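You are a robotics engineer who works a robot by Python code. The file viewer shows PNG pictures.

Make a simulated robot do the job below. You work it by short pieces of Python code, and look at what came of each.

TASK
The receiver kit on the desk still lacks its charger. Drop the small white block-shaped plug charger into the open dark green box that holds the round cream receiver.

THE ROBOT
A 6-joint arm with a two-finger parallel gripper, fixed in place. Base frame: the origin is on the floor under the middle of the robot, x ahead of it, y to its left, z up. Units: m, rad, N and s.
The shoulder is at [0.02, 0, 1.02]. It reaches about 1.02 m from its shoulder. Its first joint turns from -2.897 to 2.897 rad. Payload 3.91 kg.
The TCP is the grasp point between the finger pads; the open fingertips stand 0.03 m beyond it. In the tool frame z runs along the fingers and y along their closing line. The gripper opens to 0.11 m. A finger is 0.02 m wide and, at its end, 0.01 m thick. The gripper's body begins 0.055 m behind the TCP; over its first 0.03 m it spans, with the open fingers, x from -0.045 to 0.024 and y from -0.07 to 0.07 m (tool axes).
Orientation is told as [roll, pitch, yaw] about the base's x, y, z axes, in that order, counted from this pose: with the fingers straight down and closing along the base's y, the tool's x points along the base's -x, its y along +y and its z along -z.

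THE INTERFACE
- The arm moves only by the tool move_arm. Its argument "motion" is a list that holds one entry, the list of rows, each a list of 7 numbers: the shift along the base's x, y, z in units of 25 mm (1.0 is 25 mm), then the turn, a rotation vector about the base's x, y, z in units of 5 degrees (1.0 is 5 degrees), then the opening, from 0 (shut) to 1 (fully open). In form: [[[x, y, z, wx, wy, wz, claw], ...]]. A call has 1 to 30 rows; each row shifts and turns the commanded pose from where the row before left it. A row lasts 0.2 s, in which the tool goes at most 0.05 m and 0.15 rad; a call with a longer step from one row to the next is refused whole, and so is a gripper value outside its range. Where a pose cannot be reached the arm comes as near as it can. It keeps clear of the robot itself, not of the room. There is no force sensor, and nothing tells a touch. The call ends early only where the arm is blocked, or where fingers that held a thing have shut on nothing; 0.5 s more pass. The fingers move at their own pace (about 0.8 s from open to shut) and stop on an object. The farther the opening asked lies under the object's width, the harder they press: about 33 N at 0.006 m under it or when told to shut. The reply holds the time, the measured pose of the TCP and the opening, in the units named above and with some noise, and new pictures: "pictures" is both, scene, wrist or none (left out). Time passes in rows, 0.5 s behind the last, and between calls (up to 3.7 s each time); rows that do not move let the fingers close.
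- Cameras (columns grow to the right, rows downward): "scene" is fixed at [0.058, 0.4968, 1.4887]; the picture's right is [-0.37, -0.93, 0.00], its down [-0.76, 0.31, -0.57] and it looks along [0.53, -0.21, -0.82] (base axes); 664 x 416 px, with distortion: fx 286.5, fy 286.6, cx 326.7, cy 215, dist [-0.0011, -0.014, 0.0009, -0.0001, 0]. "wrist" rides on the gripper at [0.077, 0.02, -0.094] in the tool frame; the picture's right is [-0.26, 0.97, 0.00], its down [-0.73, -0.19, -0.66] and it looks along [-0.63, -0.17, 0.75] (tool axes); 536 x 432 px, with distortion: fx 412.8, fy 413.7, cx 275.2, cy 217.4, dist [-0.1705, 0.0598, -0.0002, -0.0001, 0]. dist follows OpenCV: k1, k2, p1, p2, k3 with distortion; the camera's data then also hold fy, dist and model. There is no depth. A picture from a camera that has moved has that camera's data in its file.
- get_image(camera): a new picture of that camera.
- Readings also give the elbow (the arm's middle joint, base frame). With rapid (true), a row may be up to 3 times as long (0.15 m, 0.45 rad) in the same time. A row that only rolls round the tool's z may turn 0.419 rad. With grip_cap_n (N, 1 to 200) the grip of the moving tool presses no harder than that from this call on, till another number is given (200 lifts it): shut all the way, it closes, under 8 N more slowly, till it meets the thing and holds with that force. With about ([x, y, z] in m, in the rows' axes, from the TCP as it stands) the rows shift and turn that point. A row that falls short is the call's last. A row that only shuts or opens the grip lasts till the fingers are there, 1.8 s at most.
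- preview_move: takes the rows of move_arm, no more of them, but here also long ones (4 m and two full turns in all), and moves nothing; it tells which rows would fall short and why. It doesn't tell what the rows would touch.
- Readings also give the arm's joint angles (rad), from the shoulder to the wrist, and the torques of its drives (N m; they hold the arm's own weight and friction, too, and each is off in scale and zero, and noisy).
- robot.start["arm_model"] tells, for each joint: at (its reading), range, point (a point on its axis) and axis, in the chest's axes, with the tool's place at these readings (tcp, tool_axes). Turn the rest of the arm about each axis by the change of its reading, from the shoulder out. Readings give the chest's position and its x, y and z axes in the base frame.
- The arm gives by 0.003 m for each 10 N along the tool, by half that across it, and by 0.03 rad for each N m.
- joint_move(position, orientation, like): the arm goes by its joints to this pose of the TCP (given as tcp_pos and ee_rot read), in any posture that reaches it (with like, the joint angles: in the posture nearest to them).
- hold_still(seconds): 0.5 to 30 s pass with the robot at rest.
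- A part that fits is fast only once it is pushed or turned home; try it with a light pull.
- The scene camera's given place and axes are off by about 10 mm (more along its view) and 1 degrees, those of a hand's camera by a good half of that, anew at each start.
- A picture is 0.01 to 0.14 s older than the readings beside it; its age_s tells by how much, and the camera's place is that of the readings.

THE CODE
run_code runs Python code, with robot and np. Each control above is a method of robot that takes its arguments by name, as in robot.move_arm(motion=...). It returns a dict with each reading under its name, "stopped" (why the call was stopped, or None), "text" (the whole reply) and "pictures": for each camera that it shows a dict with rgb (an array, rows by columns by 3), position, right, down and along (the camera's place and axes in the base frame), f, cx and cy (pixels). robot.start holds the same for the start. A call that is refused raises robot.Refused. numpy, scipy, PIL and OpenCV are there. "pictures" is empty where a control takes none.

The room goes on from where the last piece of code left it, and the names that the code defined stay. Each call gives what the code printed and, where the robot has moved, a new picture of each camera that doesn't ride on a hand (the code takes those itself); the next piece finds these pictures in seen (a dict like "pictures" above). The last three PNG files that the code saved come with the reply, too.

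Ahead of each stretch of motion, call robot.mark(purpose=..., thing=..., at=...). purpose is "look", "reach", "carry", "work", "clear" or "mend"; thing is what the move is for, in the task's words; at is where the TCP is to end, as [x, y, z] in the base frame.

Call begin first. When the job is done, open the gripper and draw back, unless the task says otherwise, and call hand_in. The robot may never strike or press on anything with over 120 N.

Request:
begin()

```text
The code runs in /workdir/runs/start0.
time_s: 0.0
tcp_pos: [0.3473, 0.2367, 1.0486]
ee_rot: [0.001, 0.001, -0.001]
width: 0.11
joint angles: [-0.623, 0.185, 0.0, 1.791, 0.0, 1.164, 0.621]
joint torques: [-1.57, -9.5, 0.41, -6.1, 0.01, -0.05, -0.02]
elbow: [0.0569, 0.0264, 1.439]
chest position: [0.0001, -0.0005, 1.0197]
chest axes: [[1.0, 0.0, 0.0], [0.0, 1.0, 0.0], [0.0, 0.0, 1.0]]
at 0 s; pictures: scene
```

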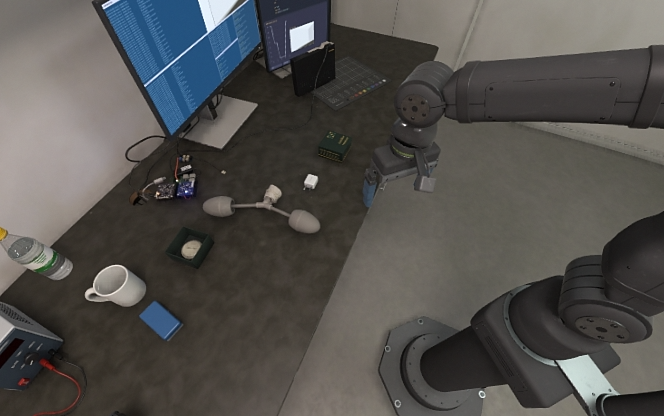

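```python
from PIL import Image
import cv2
print(robot.start.keys())
print(robot.start['arm_model'])
r=robot.get_image(camera='scene'); print(r.keys()); S=r['pictures']['scene']
print({k:v for k,v in S.items() if k!='rgb'})
r=robot.get_image(camera='wrist'); W=r['pictures']['wrist']
print({k:v for k,v in W.items() if k!='rgb'})
Image.fromarray(S['rgb']).resize((1660,1040),Image.LANCZOS).save('s.png')
Image.fromarray(S['rgb'][110:300,140:400]).resize((1560,1140),Image.LANCZOS).save('s2.png')
Image.fromarray(W['rgb']).resize((1072,864),Image.LANCZOS).save('w.png')
```

```text
dict_keys(['stopped', 'text', 'time_s', 'tcp_pos', 'ee_rot', 'width', 'joint angles', 'joint torques', 'elbow', 'chest position', 'chest axes', 'pictures', 'arm_model'])
{'at': [-0.62291, 0.18535, 0.0, 1.79123, 0.0, 1.16396, 0.62204], 'range': [[-2.86234, 2.86234], [-1.46608, 2.05949], [0.0, 0.0], [0.03491, 2.6529], [-2.86234, 2.86234], [-2.00713, 2.00713], [-3.00197, 3.00197]], 'point': [[0.02, 0.0, -0.17], [0.02, 0.0, 0.0], [0.0389, 0.0136, 0.1238], [0.0589, 0.028, 0.4183], [0.1448, 0.0897, 0.3402], [0.3478, 0.2355, 0.2329], [0.3479, 0.2355, 0.1629]], 'axis': [[0.0, 0.0, -1.0], [-0.5834, 0.8122, 0.0], [0.0, 0.0, 0.0], [-0.5834, 0.8122, 0.0], [0.7463, 0.536, -0.3948], [-0.5833, 0.8122, 0.0001], [0.0008, 0.0007, -1.0]], 'slides': [False, False, False, False, False, False, False], 'tcp': [0.348, 0.2356, 0.0279], 'tool_axes': [[-1.0, -0.0009, -0.0008], [-0.0009, 1.0, 0.0007], [0.0008, 0.0007, -1.0]]}
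dict_keys(['stopped', 'text', 'taken', 'pictures'])
{'position': array([0.058 , 0.4968, 1.4887]), 'right': array([-0.3738, -0.9275,  0.    ]), 'down': array([-0.7594,  0.306 , -0.5741]), 'along': array([ 0.5325, -0.2146, -0.8188]), 'f': 286.5, 'cx': 326.7, 'cy': 215.0, 'fy': 286.6, 'dist': array([-0.0011, -0.014 ,  0.0009, -0.0001,  0.    ]), 'model': 'radial', 'age_s': 0.044}
{'position': array([0.2718, 0.2553, 1.1428]), 'right': array([0.2577, 0.9662, 0.002 ]), 'down': array([ 0.7292, -0.1958,  0.6558]), 'along': array([ 0.634 , -0.1675, -0.755 ]), 'f': 412.8, 'cx': 275.2, 'cy': 217.4, 'fy': 413.7, 'dist': array([-1.705e-01,  5.980e-02, -2.000e-04, -1.000e-04,  0.000e+00]), 'model': 'radial', 'age_s': 0.032}
at 0 s; pictures: s.png, s2.png, w.png
```

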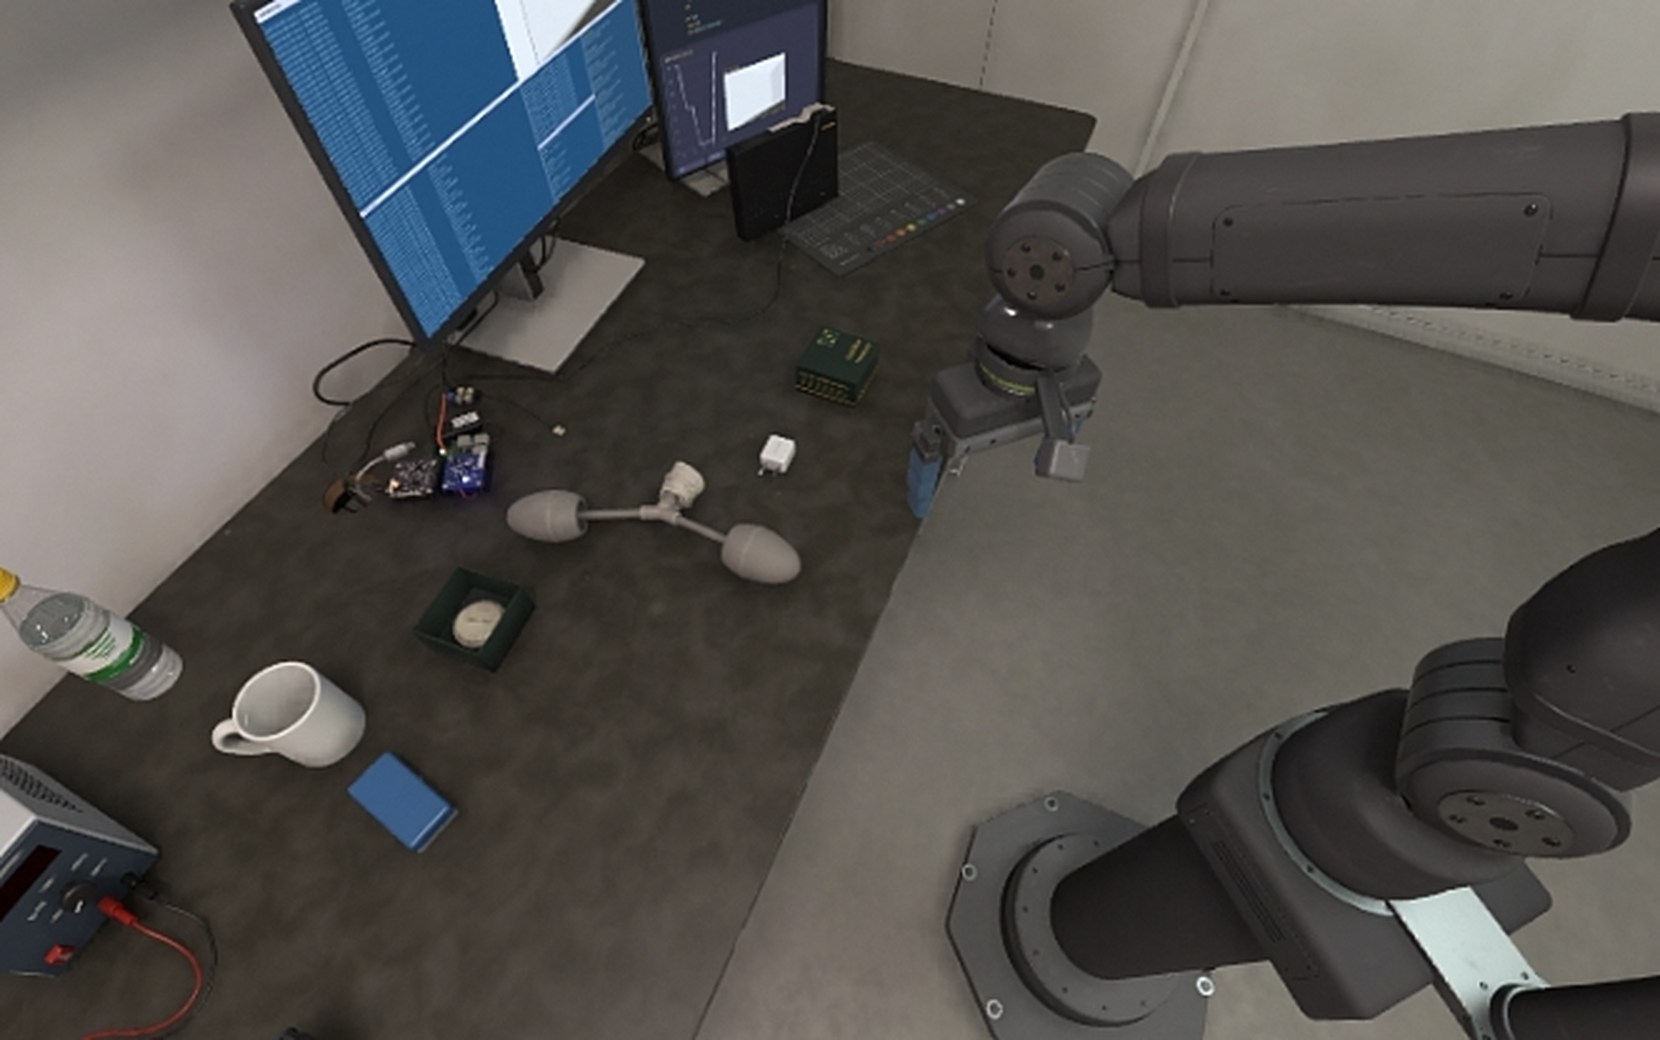

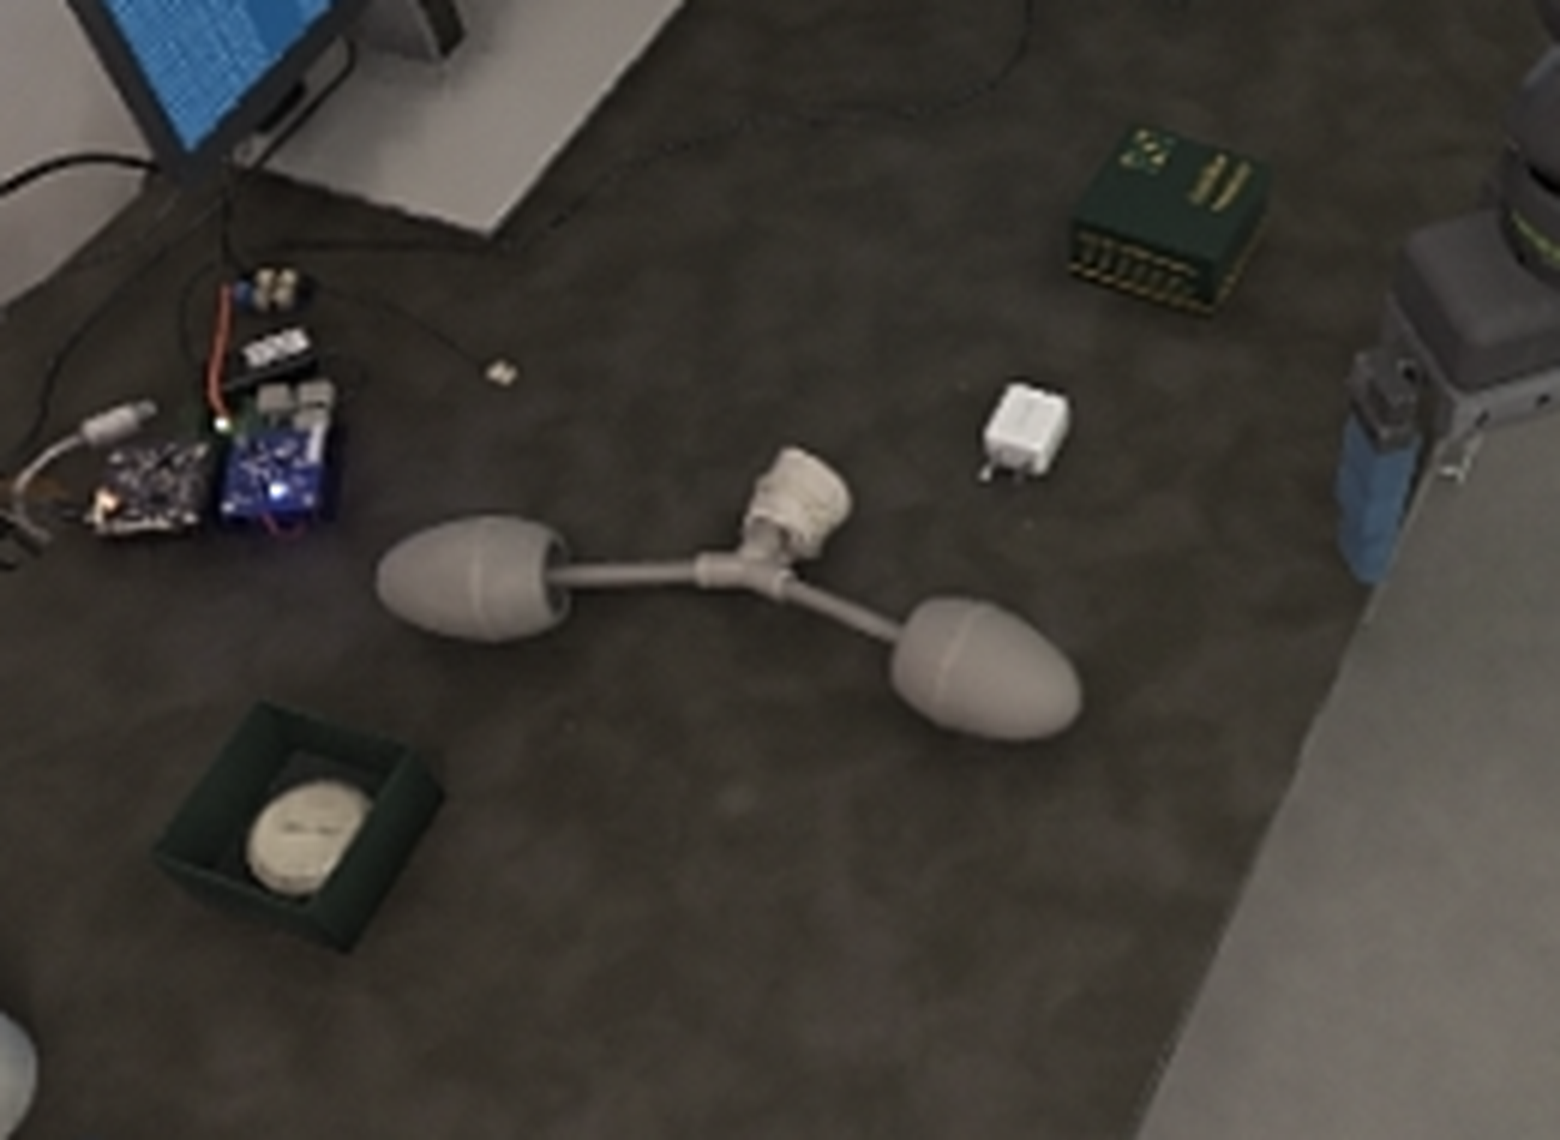

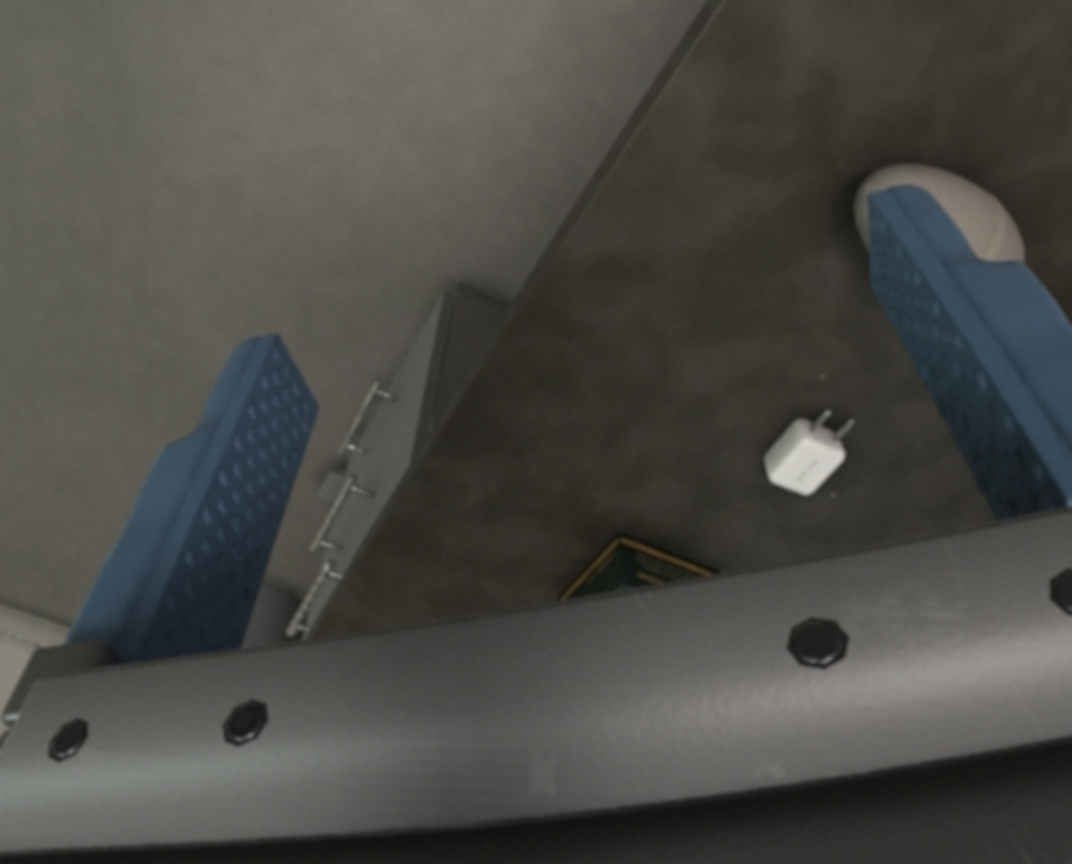

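```python
def KD(C): return np.array([[C['f'],0,C['cx']],[0,C['fy'],C['cy']],[0,0,1.]]), np.array(C['dist'],float)
def RR(C): return np.array([C['right'],C['down'],C['along']],float)
def ray(C,uv):
    K,D=KD(C); p=cv2.undistortPointsIter(np.array([[uv]],float),K,D,None,None,(3,100,1e-10))[0,0]
    d=RR(C).T@np.array([p[0],p[1],1]); return np.array(C['position']),d/np.linalg.norm(d)
def proj(C,P):
    K,D=KD(C); q=(np.atleast_2d(P)-C['position'])@RR(C).T
    return cv2.projectPoints(q,np.zeros(3),np.zeros(3),K,D)[0][:,0]
def onz(C,uv,z):
    o,d=ray(C,uv); return o+d*(z-o[2])/d[2]
def tri(*a):
    A=np.zeros((3,3));b=np.zeros(3);rs=[ray(C,uv) for C,uv in a]
    for o,d in rs:
        M=np.eye(3)-np.outer(d,d);A+=M;b+=M@o
    P=np.linalg.solve(A,b)
    return P,[np.linalg.norm(np.cross(P-o,d)) for o,d in rs]
def avg(cam,n=6):
    ps=[robot.get_image(camera=cam)['pictures'][cam] for i in range(n)]
    C=dict(ps[-1]); C['rgb']=np.mean([p['rgb'].astype(float) for p in ps],0).round().astype(np.uint8)
    for k in ['position','right','down','along']: C[k]=np.mean([p[k] for p in ps],0)
    return C
def crop(C,x0,y0,x1,y1,s,fn,g=1.0,pts=None,step=10):
    im=C['rgb'][y0:y1,x0:x1].astype(float)/255
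    im=(im**g*255).astype(np.uint8)
    im=cv2.resize(im,None,fx=s,fy=s,interpolation=cv2.INTER_CUBIC)
    for x in range((x0//step+1)*step,x1,step):
        X=int((x-x0+.5)*s); cv2.line(im,(X,0),(X,10),(255,255,0)); cv2.putText(im,str(x),(X-12,22),0,.4,(255,255,0))
    for y in range((y0//step+1)*step,y1,step):
        Y=int((y-y0+.5)*s); cv2.line(im,(0,Y),(10,Y),(255,255,0)); cv2.putText(im,str(y),(12,Y+4),0,.4,(255,255,0))
    if pts is not None:
        for u,v in pts: cv2.circle(im,(int((u-x0+.5)*s),int((v-y0+.5)*s)),3,(255,0,0),-1)
    Image.fromarray(im).save(fn)
np.set_printoptions(precision=4,suppress=True)
S=avg('scene');W=avg('wrist'); S0=S;W0=W
crop(S,290,162,335,202,20,'a.png',0.8)
crop(W,370,195,440,260,14,'b.png',0.8)
crop(S,155,218,225,278,14,'c.png',0.55)
print(tri((S,(311,180)),(W,(402.5,231))))
```

```text
(array([0.6413, 0.3153, 0.7938]), [np.float64(0.012528357196993873), np.float64(0.012528357196993932)])
at 0 s; pictures: a.png, b.png, c.png
```

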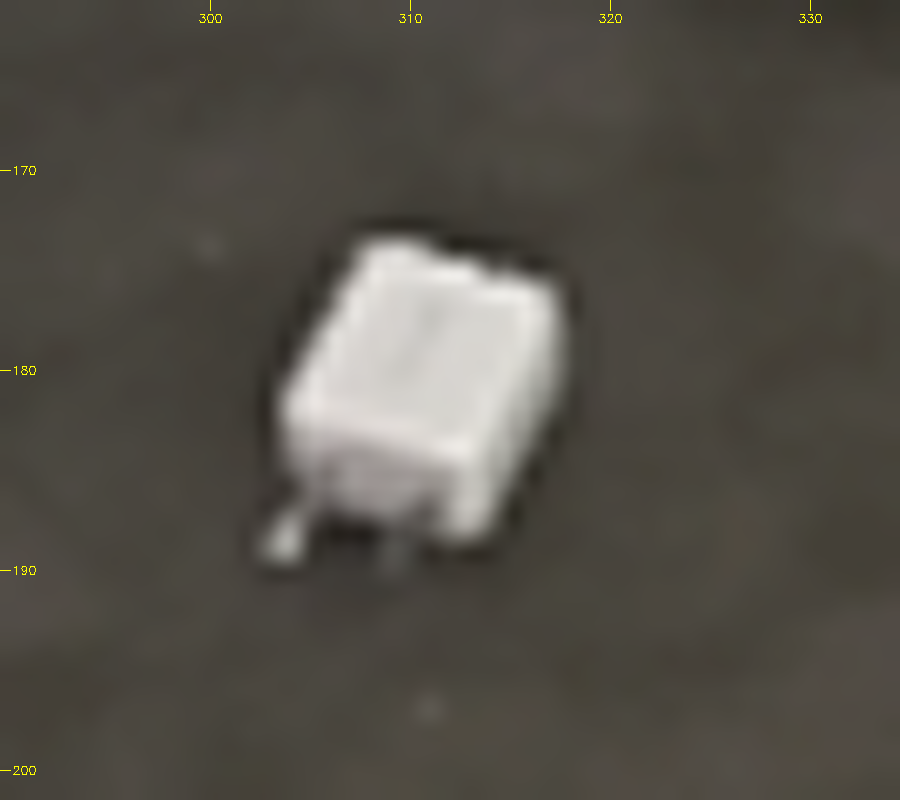

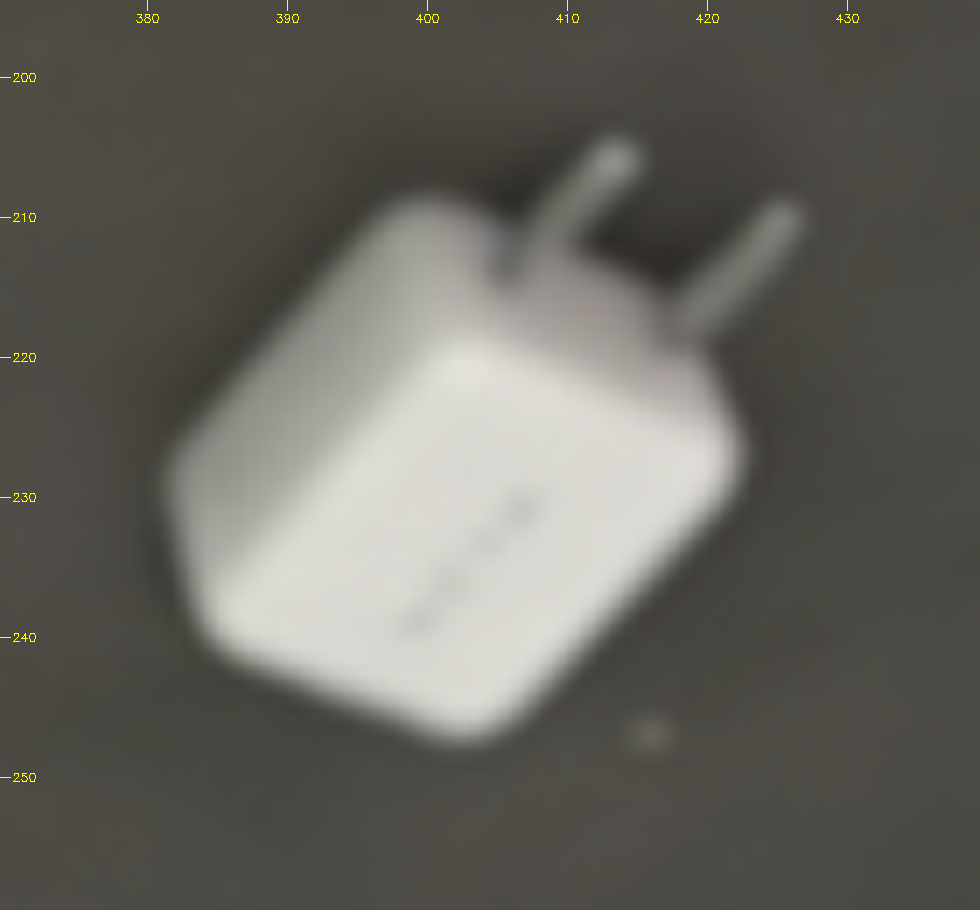

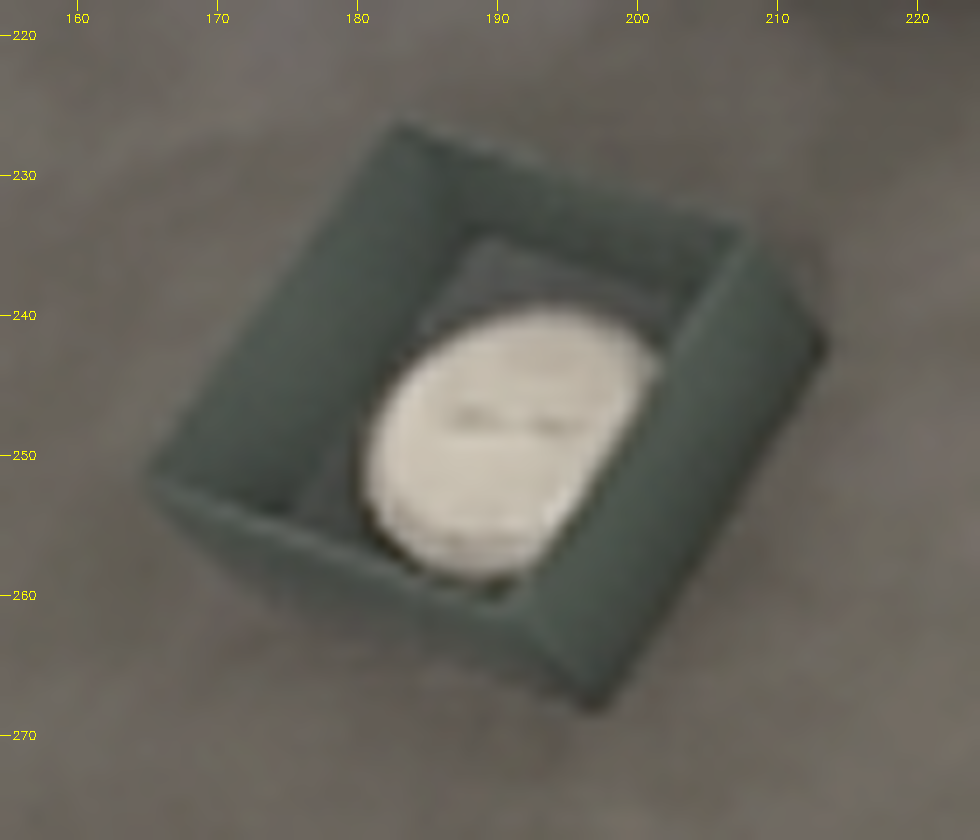

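```python
pairs={'top':((310.2,179),(403,233.8)),'dust1':((300,173.8),(416,246.8)),'dust2':((310.8,196.8),(410.5,187.7)),'p1':((309,189.5),(413.5,205.7)),'p2':((303.6,188.7),(425.5,210)),'lid':((341.5,161.5),(310,268))}
for k,(a,b) in pairs.items(): print(k,tri((S,a),(W,b)))
for z in [0.74,0.77,0.8]:
    print('z',z)
    for C,pts in [(S,[(308,173.2),(317.5,175.7),(313,184.2),(303.3,182)]),(W,[(403.5,249),(383,240),(402.5,218.5),(424,227)]),(S,[(182.8,226),(207.8,234),(191.3,261.8),(164.6,251.6)])]:
        P=np.array([onz(C,p,z) for p in pts]); e=np.roll(P,-1,0)-P
        print(P.mean(0),np.linalg.norm(e,axis=1),np.degrees(np.arctan2(e[:,1],e[:,0])))
    print('edge',onz(S,(278,415),z-.02),onz(S,(368,207),z-.02),onz(W,(362,0),z-.02),onz(W,(205,240),z-.02))
t=np.array(robot.start['tcp_pos'])
tips=[t+np.array([dx,dy,-0.03]) for dx in(-.01,.01) for dy in (-.055,.055,-.065,.065)]
crop(S,350,110,450,220,9,'a.png',0.7,proj(S,np.array(tips)))
crop(W,0,0,536,432,2,'b.png',0.7,proj(W,np.array(tips)),step=50)
print(proj(S,np.array([[0.02,0,0],[0,0,0]])))
```

```text
top (array([0.6478, 0.3158, 0.7921]), [np.float64(0.012501099416089678), np.float64(0.012501099416089597)])
dust1 (array([0.6991, 0.335 , 0.7717]), [np.float64(0.013605081260430626), np.float64(0.013605081260430476)])
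dust2 (array([0.592 , 0.3333, 0.7754]), [np.float64(0.011500420644313317), np.float64(0.011500420644313305)])
p1 (array([0.6106, 0.3323, 0.7879]), [np.float64(0.012785667124271918), np.float64(0.012785667124271746)])
p2 (array([0.6225, 0.3466, 0.7857]), [np.float64(0.012364679547607865), np.float64(0.01236467954760754)])
lid (array([0.6906, 0.1894, 0.7819]), [np.float64(0.01445483182205115), np.float64(0.014454831822051201)])
z 0.74
[0.7101 0.2953 0.74  ] [0.0361 0.0423 0.0354 0.0441] [-131.4168  137.5832   51.4925  -41.4904]
[0.6841 0.3268 0.74  ] [0.0375 0.0437 0.0366 0.0463] [-133.5585  138.5726   50.3747  -40.3585]
[0.6071 0.7268 0.74  ] [0.0898 0.0963 0.0935 0.0935] [-130.8486  142.8491   47.5547  -39.2982]
edge [0.099 0.596 0.72 ] [0.5366 0.1551 0.72  ] [0.3801 0.3142 0.72  ] [0.6421 0.0534 0.72  ]
z 0.77
[0.684  0.3034 0.77  ] [0.0346 0.0406 0.034  0.0424] [-131.4168  137.5832   51.4925  -41.4904]
[0.6534 0.3215 0.77  ] [0.0347 0.0405 0.0339 0.0428] [-133.5585  138.5726   50.3747  -40.3585]
[0.5851 0.7175 0.77  ] [0.0862 0.0924 0.0897 0.0898] [-130.8486  142.8491   47.5547  -39.2982]
edge [0.0974 0.5922 0.75  ] [0.5179 0.1684 0.75  ] [0.3725 0.31   0.75  ] [0.6158 0.0677 0.75  ]
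z 0.8
[0.6579 0.3115 0.8   ] [0.0332 0.0389 0.0326 0.0406] [-131.4168  137.5832   51.4925  -41.4904]
[0.6227 0.3162 0.8   ] [0.0319 0.0372 0.0312 0.0394] [-133.5585  138.5726   50.3747  -40.3585]
[0.5631 0.7083 0.8   ] [0.0826 0.0886 0.086  0.086 ] [-130.8486  142.8491   47.5547  -39.2982]
edge [0.0958 0.5883 0.78  ] [0.4993 0.1817 0.78  ] [0.3648 0.3058 0.78  ] [0.5895 0.0821 0.78  ]
[[430.6953 375.3478]
 [433.1663 379.9735]]
at 0 s; pictures: a.png, b.png
```

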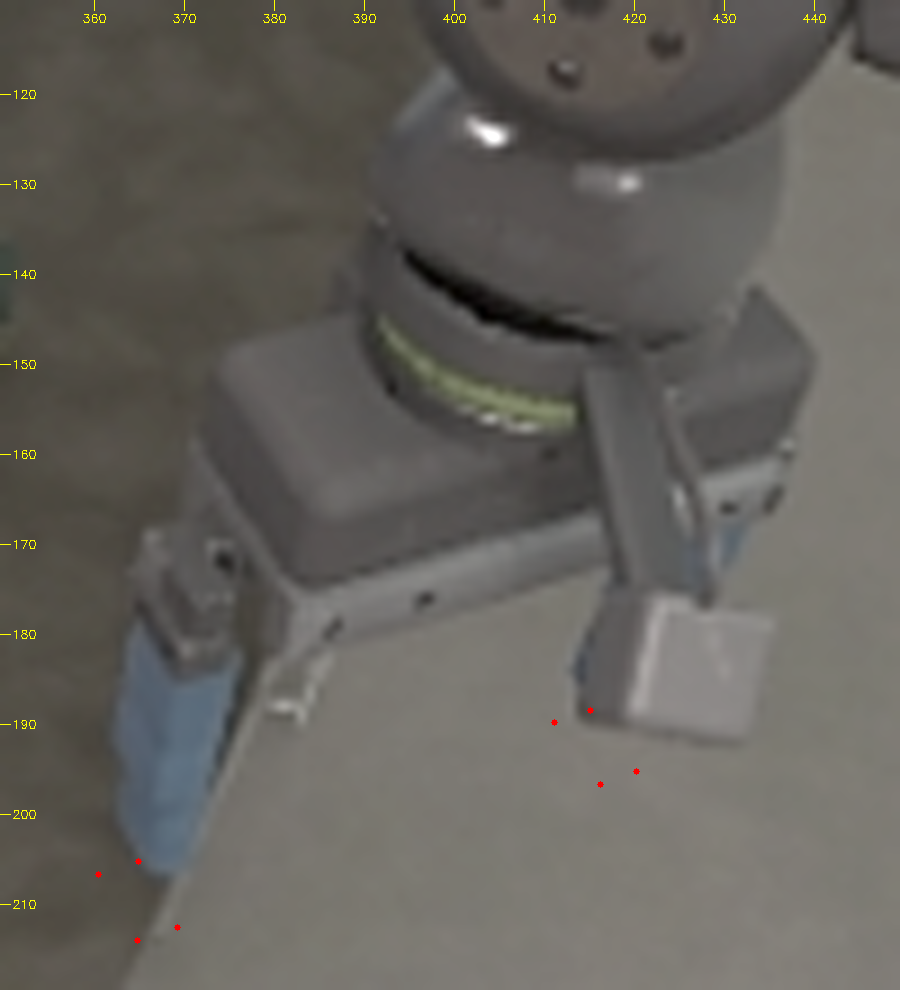

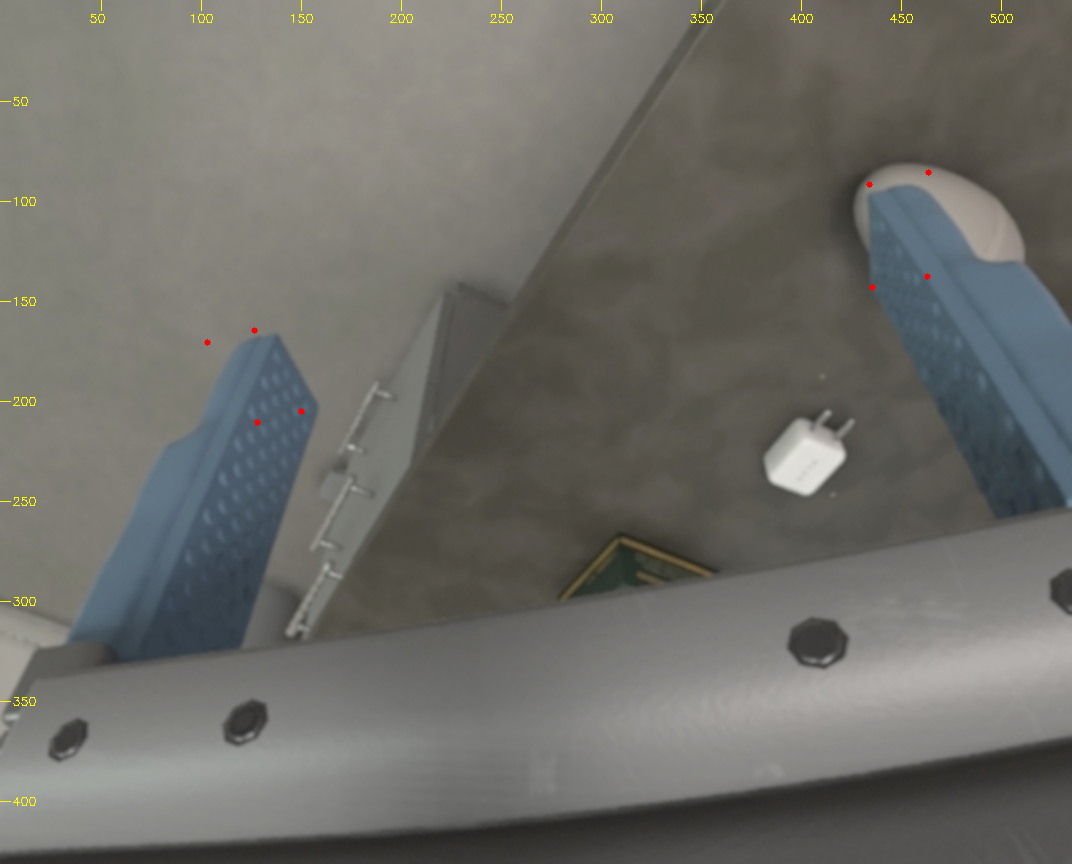

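```python
from scipy.spatial.transform import Rotation as Rot
cur={'p':np.array(robot.start['tcp_pos'],float),'yaw':0.0,'g':1.0}
def rows_to(p,yaw=None,g=None,n=None,via=None):
    p=np.array(p,float); p0=cur['p']; yaw=cur['yaw'] if yaw is None else yaw; g=cur['g'] if g is None else g
    ctrl=[p0]+[np.array(v,float) for v in (via or [])]+[p]
    from math import comb
    u=np.linspace(0,1,400); m=len(ctrl)-1
    B=sum(comb(m,i)*(u**i*(1-u)**(m-i))[:,None]*c for i,c in enumerate(ctrl))
    L=np.r_[0,np.cumsum(np.linalg.norm(np.diff(B,axis=0),axis=1))]
    if n is None: n=max(3,int(np.ceil(L[-1]/0.025)))
    s=(1-np.cos(np.linspace(0,np.pi,n+1)))/2
    P=np.array([np.interp(s*L[-1],L,B[:,k]) for k in range(3)]).T
    rows=[[*((P[i+1]-P[i])/0.025),0,0,(yaw-cur['yaw'])*(s[i+1]-s[i])/5,cur['g']+(g-cur['g'])*s[i+1]] for i in range(n)]
    return [[float(x) for x in r] for r in rows],{'p':p,'yaw':yaw,'g':g}
def go(p,yaw=None,g=None,n=None,via=None,extra=None,**kw):
    rows,new=rows_to(p,yaw,g,n,via)
    if extra: rows+=extra; new['g']=extra[-1][6]
    r=robot.move_arm(motion=[rows],**kw); cur.update(new); print(r['text']); return r
tgt=[0.635,0.325,0.865]
print(robot.preview_move(motion=[rows_to(tgt,-41,0.62,13,via=[[0.57,0.31,1.0]])[0]])['text'])
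robot.mark(purpose='reach',thing='white plug charger',at=tgt)
r1=go(tgt,-41,0.62,13,via=[[0.57,0.31,1.0]])
W1=avg('wrist');S1=avg('scene')
crop(W1,0,0,536,432,2,'b.png',0.8,step=50)
```

```text
every row is in reach
time_s: 3.1
tcp_pos: [0.635, 0.3246, 0.8624]
ee_rot: [-0.003, 0.0, -0.715]
width: 0.0689
joint angles: [-0.485, 1.03, 0.0, 0.972, 0.0, 1.14, 1.201]
joint torques: [-1.27, -25.04, 0.55, -5.58, 0.06, 0.01, -0.01]
elbow: [0.326, 0.159, 1.2625]
joints allow a turn about the tool's z of: [1.745, -4.189]
chest position: [0.0002, -0.0005, 1.0197]
chest axes: [[1.0, 0.0, -0.0001], [0.0, 1.0, 0.0], [0.0001, 0.0, 1.0]]
at 3 s; pictures: scene, b.png
```

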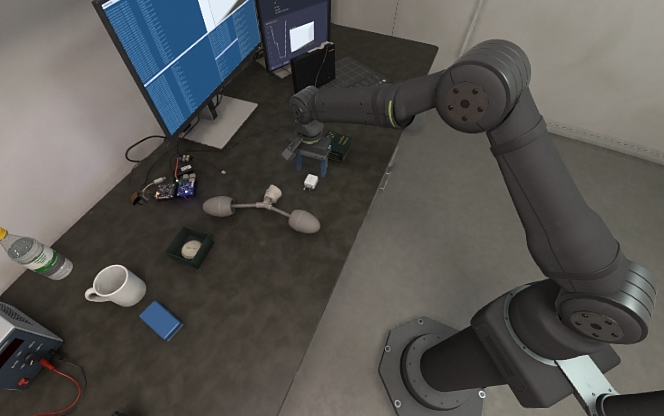

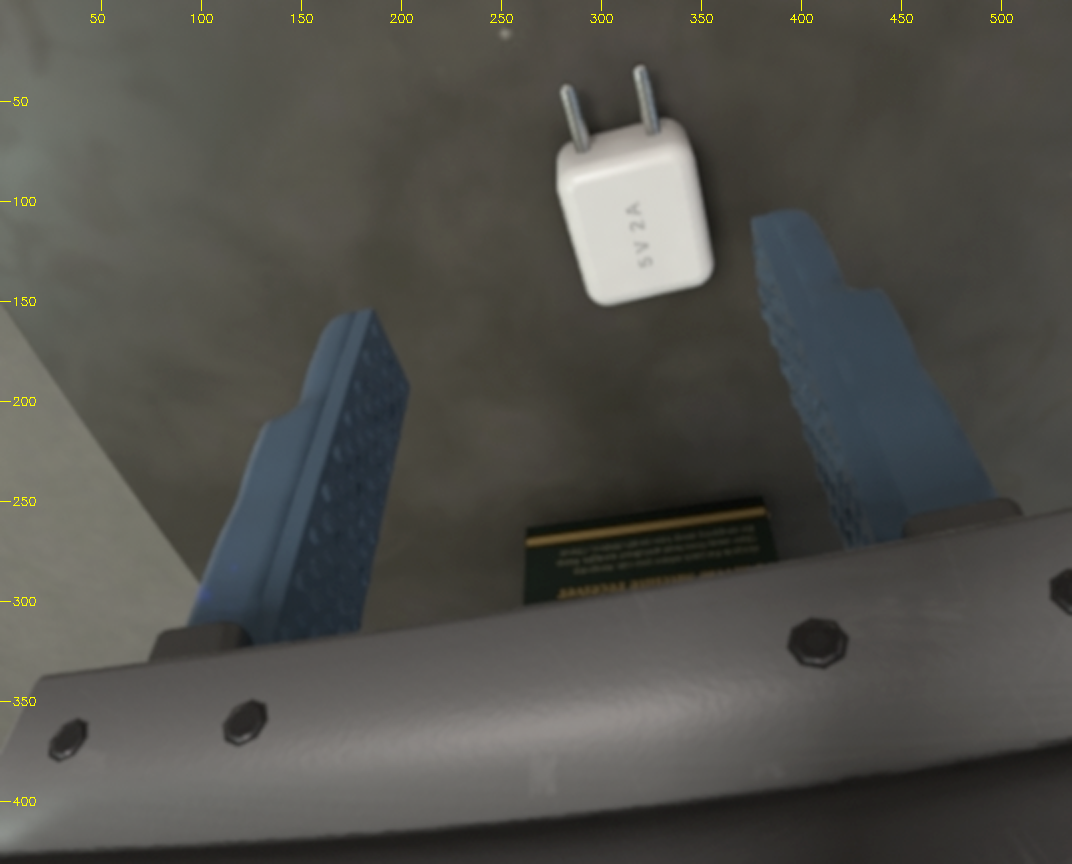

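```python
crop(W1,235,0,385,165,6,'a.png',0.9)
crop(S1,280,130,350,200,13,'b.png',0.7)
crop(W1,140,90,420,310,4,'c.png',0.6,step=20)
for k,a,b in [('dust2',(410.5,187.7),(251.8,16.3)),('p1',(413.5,205.7),(282.5,44)),('p2',(425.5,210),(319.5,34.5)),('txt',(403,235),(319,117)),('lid',(310,267),(263,263))]:
    print(k,tri((W0,a),(W1,b)))
print({k:v for k,v in W1.items() if k!='rgb'})
```

```text
dust2 (array([0.6118, 0.339 , 0.7362]), [np.float64(0.0030213790769948027), np.float64(0.0030213790769949094)])
p1 (array([0.6304, 0.3389, 0.7496]), [np.float64(0.0026736798362272936), np.float64(0.002673679836227354)])
p2 (array([0.6423, 0.3535, 0.7495]), [np.float64(0.00328402198794336), np.float64(0.003284021987943052)])
txt (array([0.6649, 0.3212, 0.7627]), [np.float64(0.0020880816138643633), np.float64(0.0020880816138643334)])
lid (array([0.7154, 0.19  , 0.7397]), [np.float64(0.00012525514378109936), np.float64(0.00012525514378099997)])
{'position': array([0.5924, 0.3889, 0.955 ]), 'right': array([ 0.8282,  0.5604, -0.0007]), 'down': array([ 0.423 , -0.6243,  0.6568]), 'along': array([ 0.3676, -0.5443, -0.7541]), 'f': 412.8, 'cx': 275.2, 'cy': 217.4, 'fy': 413.7, 'dist': array([-0.1705,  0.0598, -0.0002, -0.0001,  0.    ]), 'model': 'radial', 'age_s': 0.053}
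at 3 s; pictures: a.png, b.png, c.png
```

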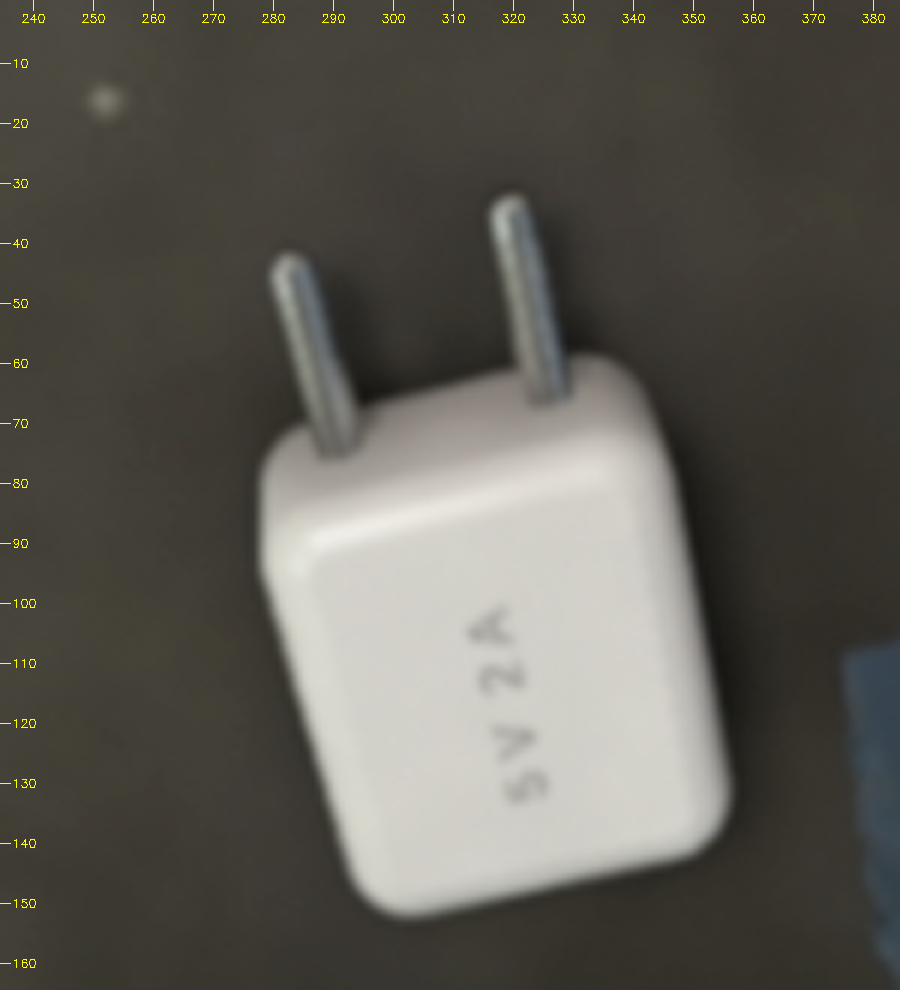

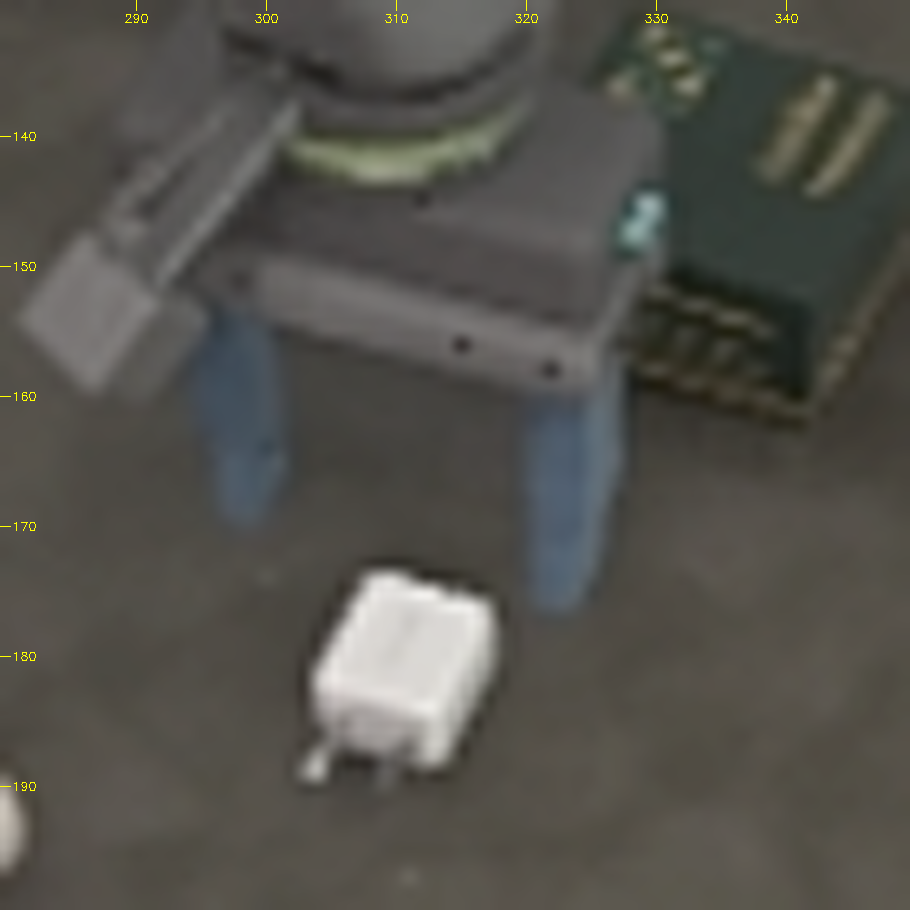

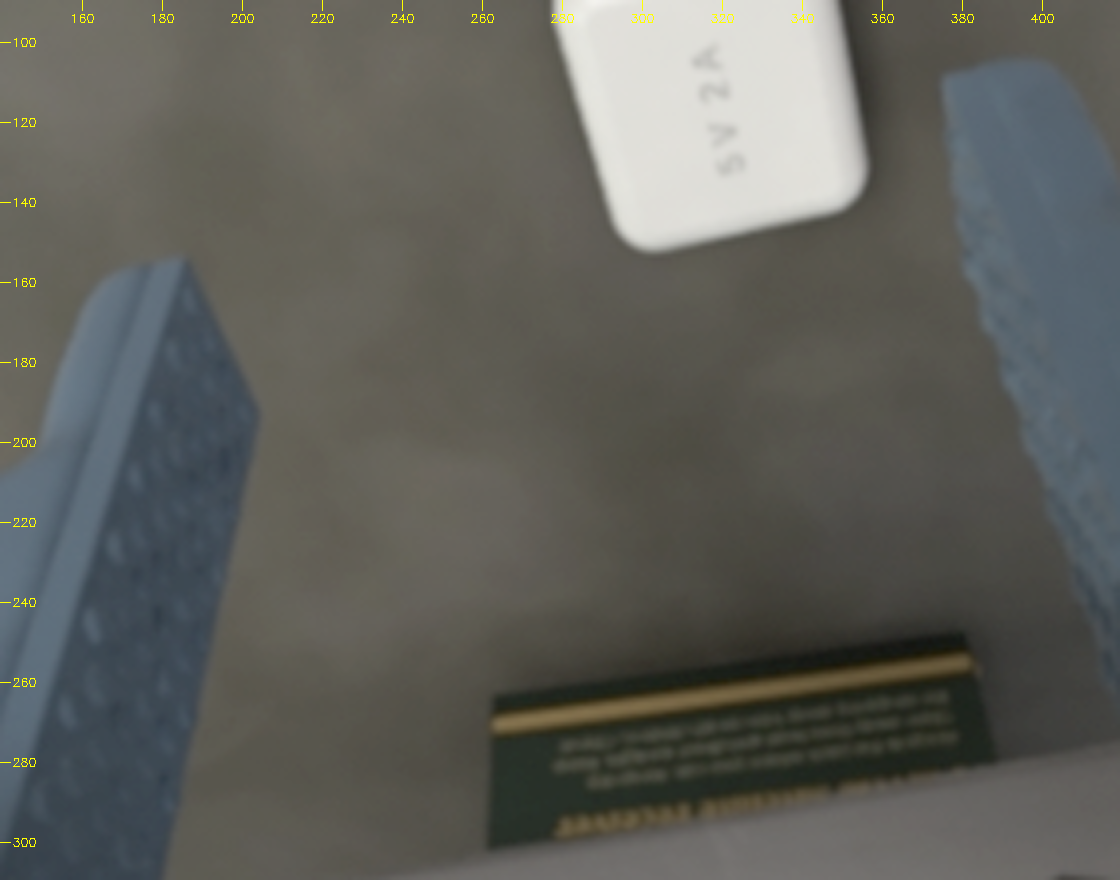

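```python
from scipy.optimize import least_squares
R0=np.diag([-1.,1,-1])
def pose(r): return np.array(r['tcp_pos']),Rot.from_euler('xyz',r['ee_rot']).as_matrix()@R0
T={'0':pose(robot.start),'1':pose(r1)}
V={'W0':W0,'W1':W1,'S0':S0,'S1':S1}
wid={'0':0.11,'1':0.0689}
for k in '01':
    p,R=T[k];C=V['W'+k];print(R.T@(C['position']-p),RR(C)@R)
mp=np.mean([T[k][1].T@(V['W'+k]['position']-T[k][0]) for k in '01'],0)
def corr(C,x):
    R=RR(C); u,_,vt=np.linalg.svd(R);R=u@vt
    D=dict(C); D['position']=C['position']+R.T@x[:3]; R2=Rot.from_rotvec(x[3:6]).as_matrix()@R
    D['right'],D['down'],D['along']=R2; return D
obs={'dust2':{'W0':(410.5,187.7),'W1':(252,16.3),'S0':(310.8,196.8)},
'dust1':{'W0':(416,246.8),'S0':(300,173.8)},
'p1':{'W0':(413.5,205.9),'W1':(282.8,44.3),'S0':(309,189.5)},
'p2':{'W0':(425.5,210.2),'W1':(319.3,34.7),'S0':(303.6,188.7)},
'A':{'W0':(406.7,231),'W1':(316.3,104)},
'5':{'W0':(399,239),'W1':(322.3,130.5),'S0':(311.3,177)},
'lid':{'W0':(310.3,268.8),'W1':(262.3,271),'S0':(341.3,161.5)},
'lid2':{'W1':(382,254.5),'S0':(317.7,155)},}
obs.pop('lid2')
tobs={'A':{'W0':(33.7,369.5),'S1':(322,158)},'B':{'W0':(122.3,360.3),'S0':(430.5,166),'S1':(315,156)},'C':{'W0':(408.5,320.7),'S0':(396.8,176.2),'S1':(298,151)}}
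fobs=[('W0',1,-1,0,(137.5,166.5)),('W0',-1,-1,0,(158.7,202)),('W0',1,1,0,(433.7,97)),('W1',1,-1,0,(186,153.7)),('W1',-1,-1,0,(204.5,192)),('W1',1,1,0,(375,108.5)),
('S0',1,1,.004,(368,206.7)),('S1',1,1,.004,(298.2,170)),('S1',1,-1,.004,(322.2,176.7))]
def solve():
    names=list(obs);tn=list(tobs)
    x0=np.r_[np.zeros(12),0.009,0.03,0,np.concatenate([tri(*[(V[v],uv) for v,uv in obs[n].items()])[0] for n in names]),[.024,-.05,-.065,.024,-.03,-.065,.024,.03,-.065]]
    def res(x):
        Cs={k:corr(C,x[:6] if k[0]=='W' else x[6:12]) for k,C in V.items()}
        o=[x[:3]/.004,x[3:6]/.008,x[6:9]/np.array([.008,.008,.014]),x[9:12]/.015,[(x[12]-.009)/.001,(x[13]-.03)/.001,x[14]/.001]]
        for i,n in enumerate(names):
            for v,uv in obs[n].items(): o.append((proj(Cs[v],x[15+3*i:18+3*i])[0]-uv)/(1. if v[0]=='W' else .5))
        b=15+3*len(names)
        for i,n in enumerate(tn):
            for v,uv in tobs[n].items():
                p,R=T[v[1]];o.append((proj(Cs[v],p+R@x[b+3*i:b+3+3*i])[0]-uv)/(2. if v[0]=='W' else .7))
        for v,sx,sy,dy,uv in fobs:
            p,R=T[v[1]];o.append((proj(Cs[v],p+R@np.array([sx*x[12],sy*(wid[v[1]]/2+x[14]+dy),x[13]]))[0]-uv)/(2. if v[0]=='W' else .7))
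        return np.concatenate(o)
    s=least_squares(res,x0,loss='soft_l1',x_scale=0.01); sd=np.sqrt(np.diag(np.linalg.inv(s.jac.T@s.jac)))
    print(s.x[:15],s.cost); print(np.round(s.fun,1))
    for i,n in enumerate(names): print(n,s.x[15+3*i:18+3*i],sd[15+3*i:18+3*i])
    print(s.x[-9:])
    return s.x
x=solve()
```

```text
[ 0.0756  0.0186 -0.0941] [[-0.2567  0.9665 -0.0013]
 [-0.7287 -0.1944 -0.6567]
 [-0.6349 -0.1676  0.7542]]
[ 0.0743  0.0203 -0.0927] [[-0.258   0.9661 -0.0022]
 [-0.7287 -0.196  -0.6562]
 [-0.6344 -0.1677  0.7546]]
[-0.0027  0.0004 -0.0079  0.0053  0.0032 -0.0029  0.0023  0.0026  0.0099
  0.0183  0.0097  0.01    0.0091  0.0301  0.0006] 21.539269072042824
[-0.7  0.1 -2.   0.7  0.4 -0.4  0.3  0.3  0.7  1.2  0.6  0.7  0.1  0.1
  0.6 -0.3  0.5  0.  -0.2  0.2  0.2  0.  -0.1  0.  -0.1  0.1  0.3 -0.1
  0.2 -0.4  1.2 -0.7  0.6 -0.  -0.2 -0.3 -0.   0.2 -0.3  0.   0.1  0.1
 -0.5 -0.   0.1 -0.1 -0.3  0.3 -0.1  0.  -0.2  0.6 -0.6 -0.  -0.   0.
 -0.2 -0.3  0.2 -8.5  1.3  0.5  0.   0.2 -0.2  0.4 -2.8  0.5  0.4  1.9
 -0.2  1.3 -0.2  1.2 -0.1 -1.1  0.3 -1.4 -0.  -0.8  0.3  2.1  0.1 -0.7
  0.2 -0.6 -0.2]
dust2 [0.6089 0.3378 0.7422] [0.0012 0.0014 0.0033]
dust1 [0.714  0.3401 0.7458] [0.0059 0.0018 0.0067]
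p1 [0.6277 0.3377 0.7557] [0.0012 0.0014 0.0035]
p2 [0.6397 0.3519 0.7553] [0.0013 0.0014 0.0037]
A [0.6571 0.3249 0.7668] [0.0014 0.0015 0.0037]
5 [0.6694 0.3141 0.7661] [0.0015 0.0015 0.0035]
lid [0.7125 0.1866 0.7508] [0.0016 0.0022 0.0032]
[ 0.024  -0.0473 -0.0637  0.023  -0.0276 -0.0632  0.0192  0.0241 -0.0608]
at 3 s; pictures: none, as the robot has not moved
```

```python
tobs['C'].pop('S1')
x=solve()
Cs={k:corr(C,x[:6] if k[0]=='W' else x[6:12]) for k,C in V.items()}
zd=x[17]; zt=x[15+3*4+2]
def quad(C,pts,z):
    P=np.array([onz(C,p,z) for p in pts]); e=np.roll(P,-1,0)-P
    print(P.mean(0),np.linalg.norm(e,axis=1),np.degrees(np.arctan2(e[:,1],e[:,0])));return P
quad(Cs['W1'],[(358,140),(295.5,154.5),(276,88),(345,71)],zt-.002)
quad(Cs['W0'],[(403.5,249),(383,240),(402.5,218.5),(424,227)],zt-.002)
quad(Cs['S0'],[(308,173.2),(317.5,175.7),(313,184.2),(303.3,182)],zt-.002)
print(onz(Cs['S0'],(197.2,268.8),zd),onz(Cs['S0'],(213.8,242),zd))
for h in(.04,.045,.05):print(quad(Cs['S0'],[(182.8,226),(207.8,234),(191.3,261.8),(164.6,251.6)],zd+h))
for h in (.01,.02): print(onz(Cs['S0'],(191.2,248),zd+h))
```

```text
[-0.0029  0.0003 -0.0077  0.0056  0.0023 -0.0036  0.0002  0.0031  0.0106
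  0.0175  0.0077  0.0104  0.0091  0.0301  0.0006] 21.203819521900385
[-0.7  0.1 -1.9  0.7  0.3 -0.4  0.   0.4  0.8  1.2  0.5  0.7  0.1  0.1
  0.6 -0.3  0.6  0.  -0.2  0.3  0.2  0.  -0.1  0.  -0.1  0.1  0.3 -0.1
  0.2 -0.4  1.1 -0.7  0.6 -0.  -0.3 -0.2 -0.   0.2 -0.3  0.   0.1  0.1
 -0.5 -0.   0.1 -0.1 -0.3  0.3 -0.1  0.  -0.1  0.6 -0.5 -0.  -0.   0.
 -0.1 -0.3  0.3 -7.4  1.5  0.5  0.1  0.1 -0.3  0.3 -3.2  2.  -0.2  1.3
 -0.2  1.3 -0.1 -1.   0.4 -1.3 -0.  -0.7  0.3  2.8  0.1 -0.5  0.2 -0.5
 -0.1]
dust2 [0.609  0.3378 0.7427] [0.0012 0.0013 0.0034]
dust1 [0.7137 0.3402 0.7465] [0.0059 0.0018 0.0067]
p1 [0.6276 0.3378 0.7562] [0.0012 0.0013 0.0035]
p2 [0.6396 0.3519 0.7558] [0.0013 0.0013 0.0038]
A [0.657  0.325  0.7673] [0.0014 0.0015 0.0037]
5 [0.6693 0.3142 0.7666] [0.0015 0.0015 0.0036]
lid [0.7124 0.1869 0.7511] [0.0016 0.0022 0.0032]
[ 0.0245 -0.0468 -0.0639  0.0236 -0.0273 -0.0634  0.0171  0.0241 -0.0593]
[0.6626 0.32   0.7653] [0.0354 0.041  0.0351 0.0407] [-130.3157  139.3139   49.2012  -40.3394]
[0.6636 0.3202 0.7653] [0.036  0.042  0.0351 0.0445] [-133.924   138.5367   50.0313  -40.3701]
[0.6636 0.319  0.7653] [0.0337 0.0392 0.0332 0.0408] [-130.4187  137.9794   52.4397  -41.1286]
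[0.4873 0.7126 0.7427] [0.5554 0.6568 0.7427]
[0.5527 0.7181 0.7827] [0.0822 0.0881 0.0858 0.0855] [-129.9883  142.9819   48.3784  -39.2891]
[[0.6132 0.7228 0.7827]
 [0.5604 0.6598 0.7827]
 [0.49   0.7128 0.7827]
 [0.547  0.777  0.7827]]
[0.5491 0.7165 0.7877] [0.0816 0.0875 0.0852 0.0849] [-129.9883  142.9819   48.3784  -39.2891]
[[0.6092 0.7212 0.7877]
 [0.5568 0.6586 0.7877]
 [0.487  0.7113 0.7877]
 [0.5435 0.7749 0.7877]]
[0.5456 0.7149 0.7927] [0.081  0.0868 0.0846 0.0843] [-129.9883  142.9819   48.3784  -39.2891]
[[0.6053 0.7195 0.7927]
 [0.5532 0.6574 0.7927]
 [0.4839 0.7097 0.7927]
 [0.54   0.7729 0.7927]]
[0.5524 0.7176 0.7527]
[0.5456 0.7145 0.7627]
at 3 s; pictures: none, as the robot has not moved
```

```python
tgt=[0.6622,0.321,0.783]
robot.mark(purpose='reach',thing='white plug charger',at=tgt)
r2=go(tgt,-40.4,0.55,7,via=[[0.6622,0.321,0.84]])
W2=avg('wrist');S2=avg('scene')
crop(W2,0,0,536,432,2,'b.png',0.8,step=50)
crop(S2,280,140,350,210,13,'a.png',0.7)
```

```text
time_s: 5.0
tcp_pos: [0.6643, 0.3198, 0.7823]
ee_rot: [-0.001, -0.002, -0.708]
width: 0.062
joint angles: [-0.461, 1.197, 0.0, 0.859, 0.0, 1.087, 1.168]
joint torques: [-1.42, -26.24, 0.51, -5.56, -0.03, -0.18, -0.03]
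elbow: [0.358, 0.1671, 1.2018]
joints allow a turn about the tool's z of: [1.745, -4.189]
chest position: [0.0001, -0.0005, 1.0197]
chest axes: [[1.0, 0.0, 0.0], [0.0, 1.0, 0.0], [0.0, 0.0, 1.0]]
at 5 s; pictures: scene, b.png, a.png
```

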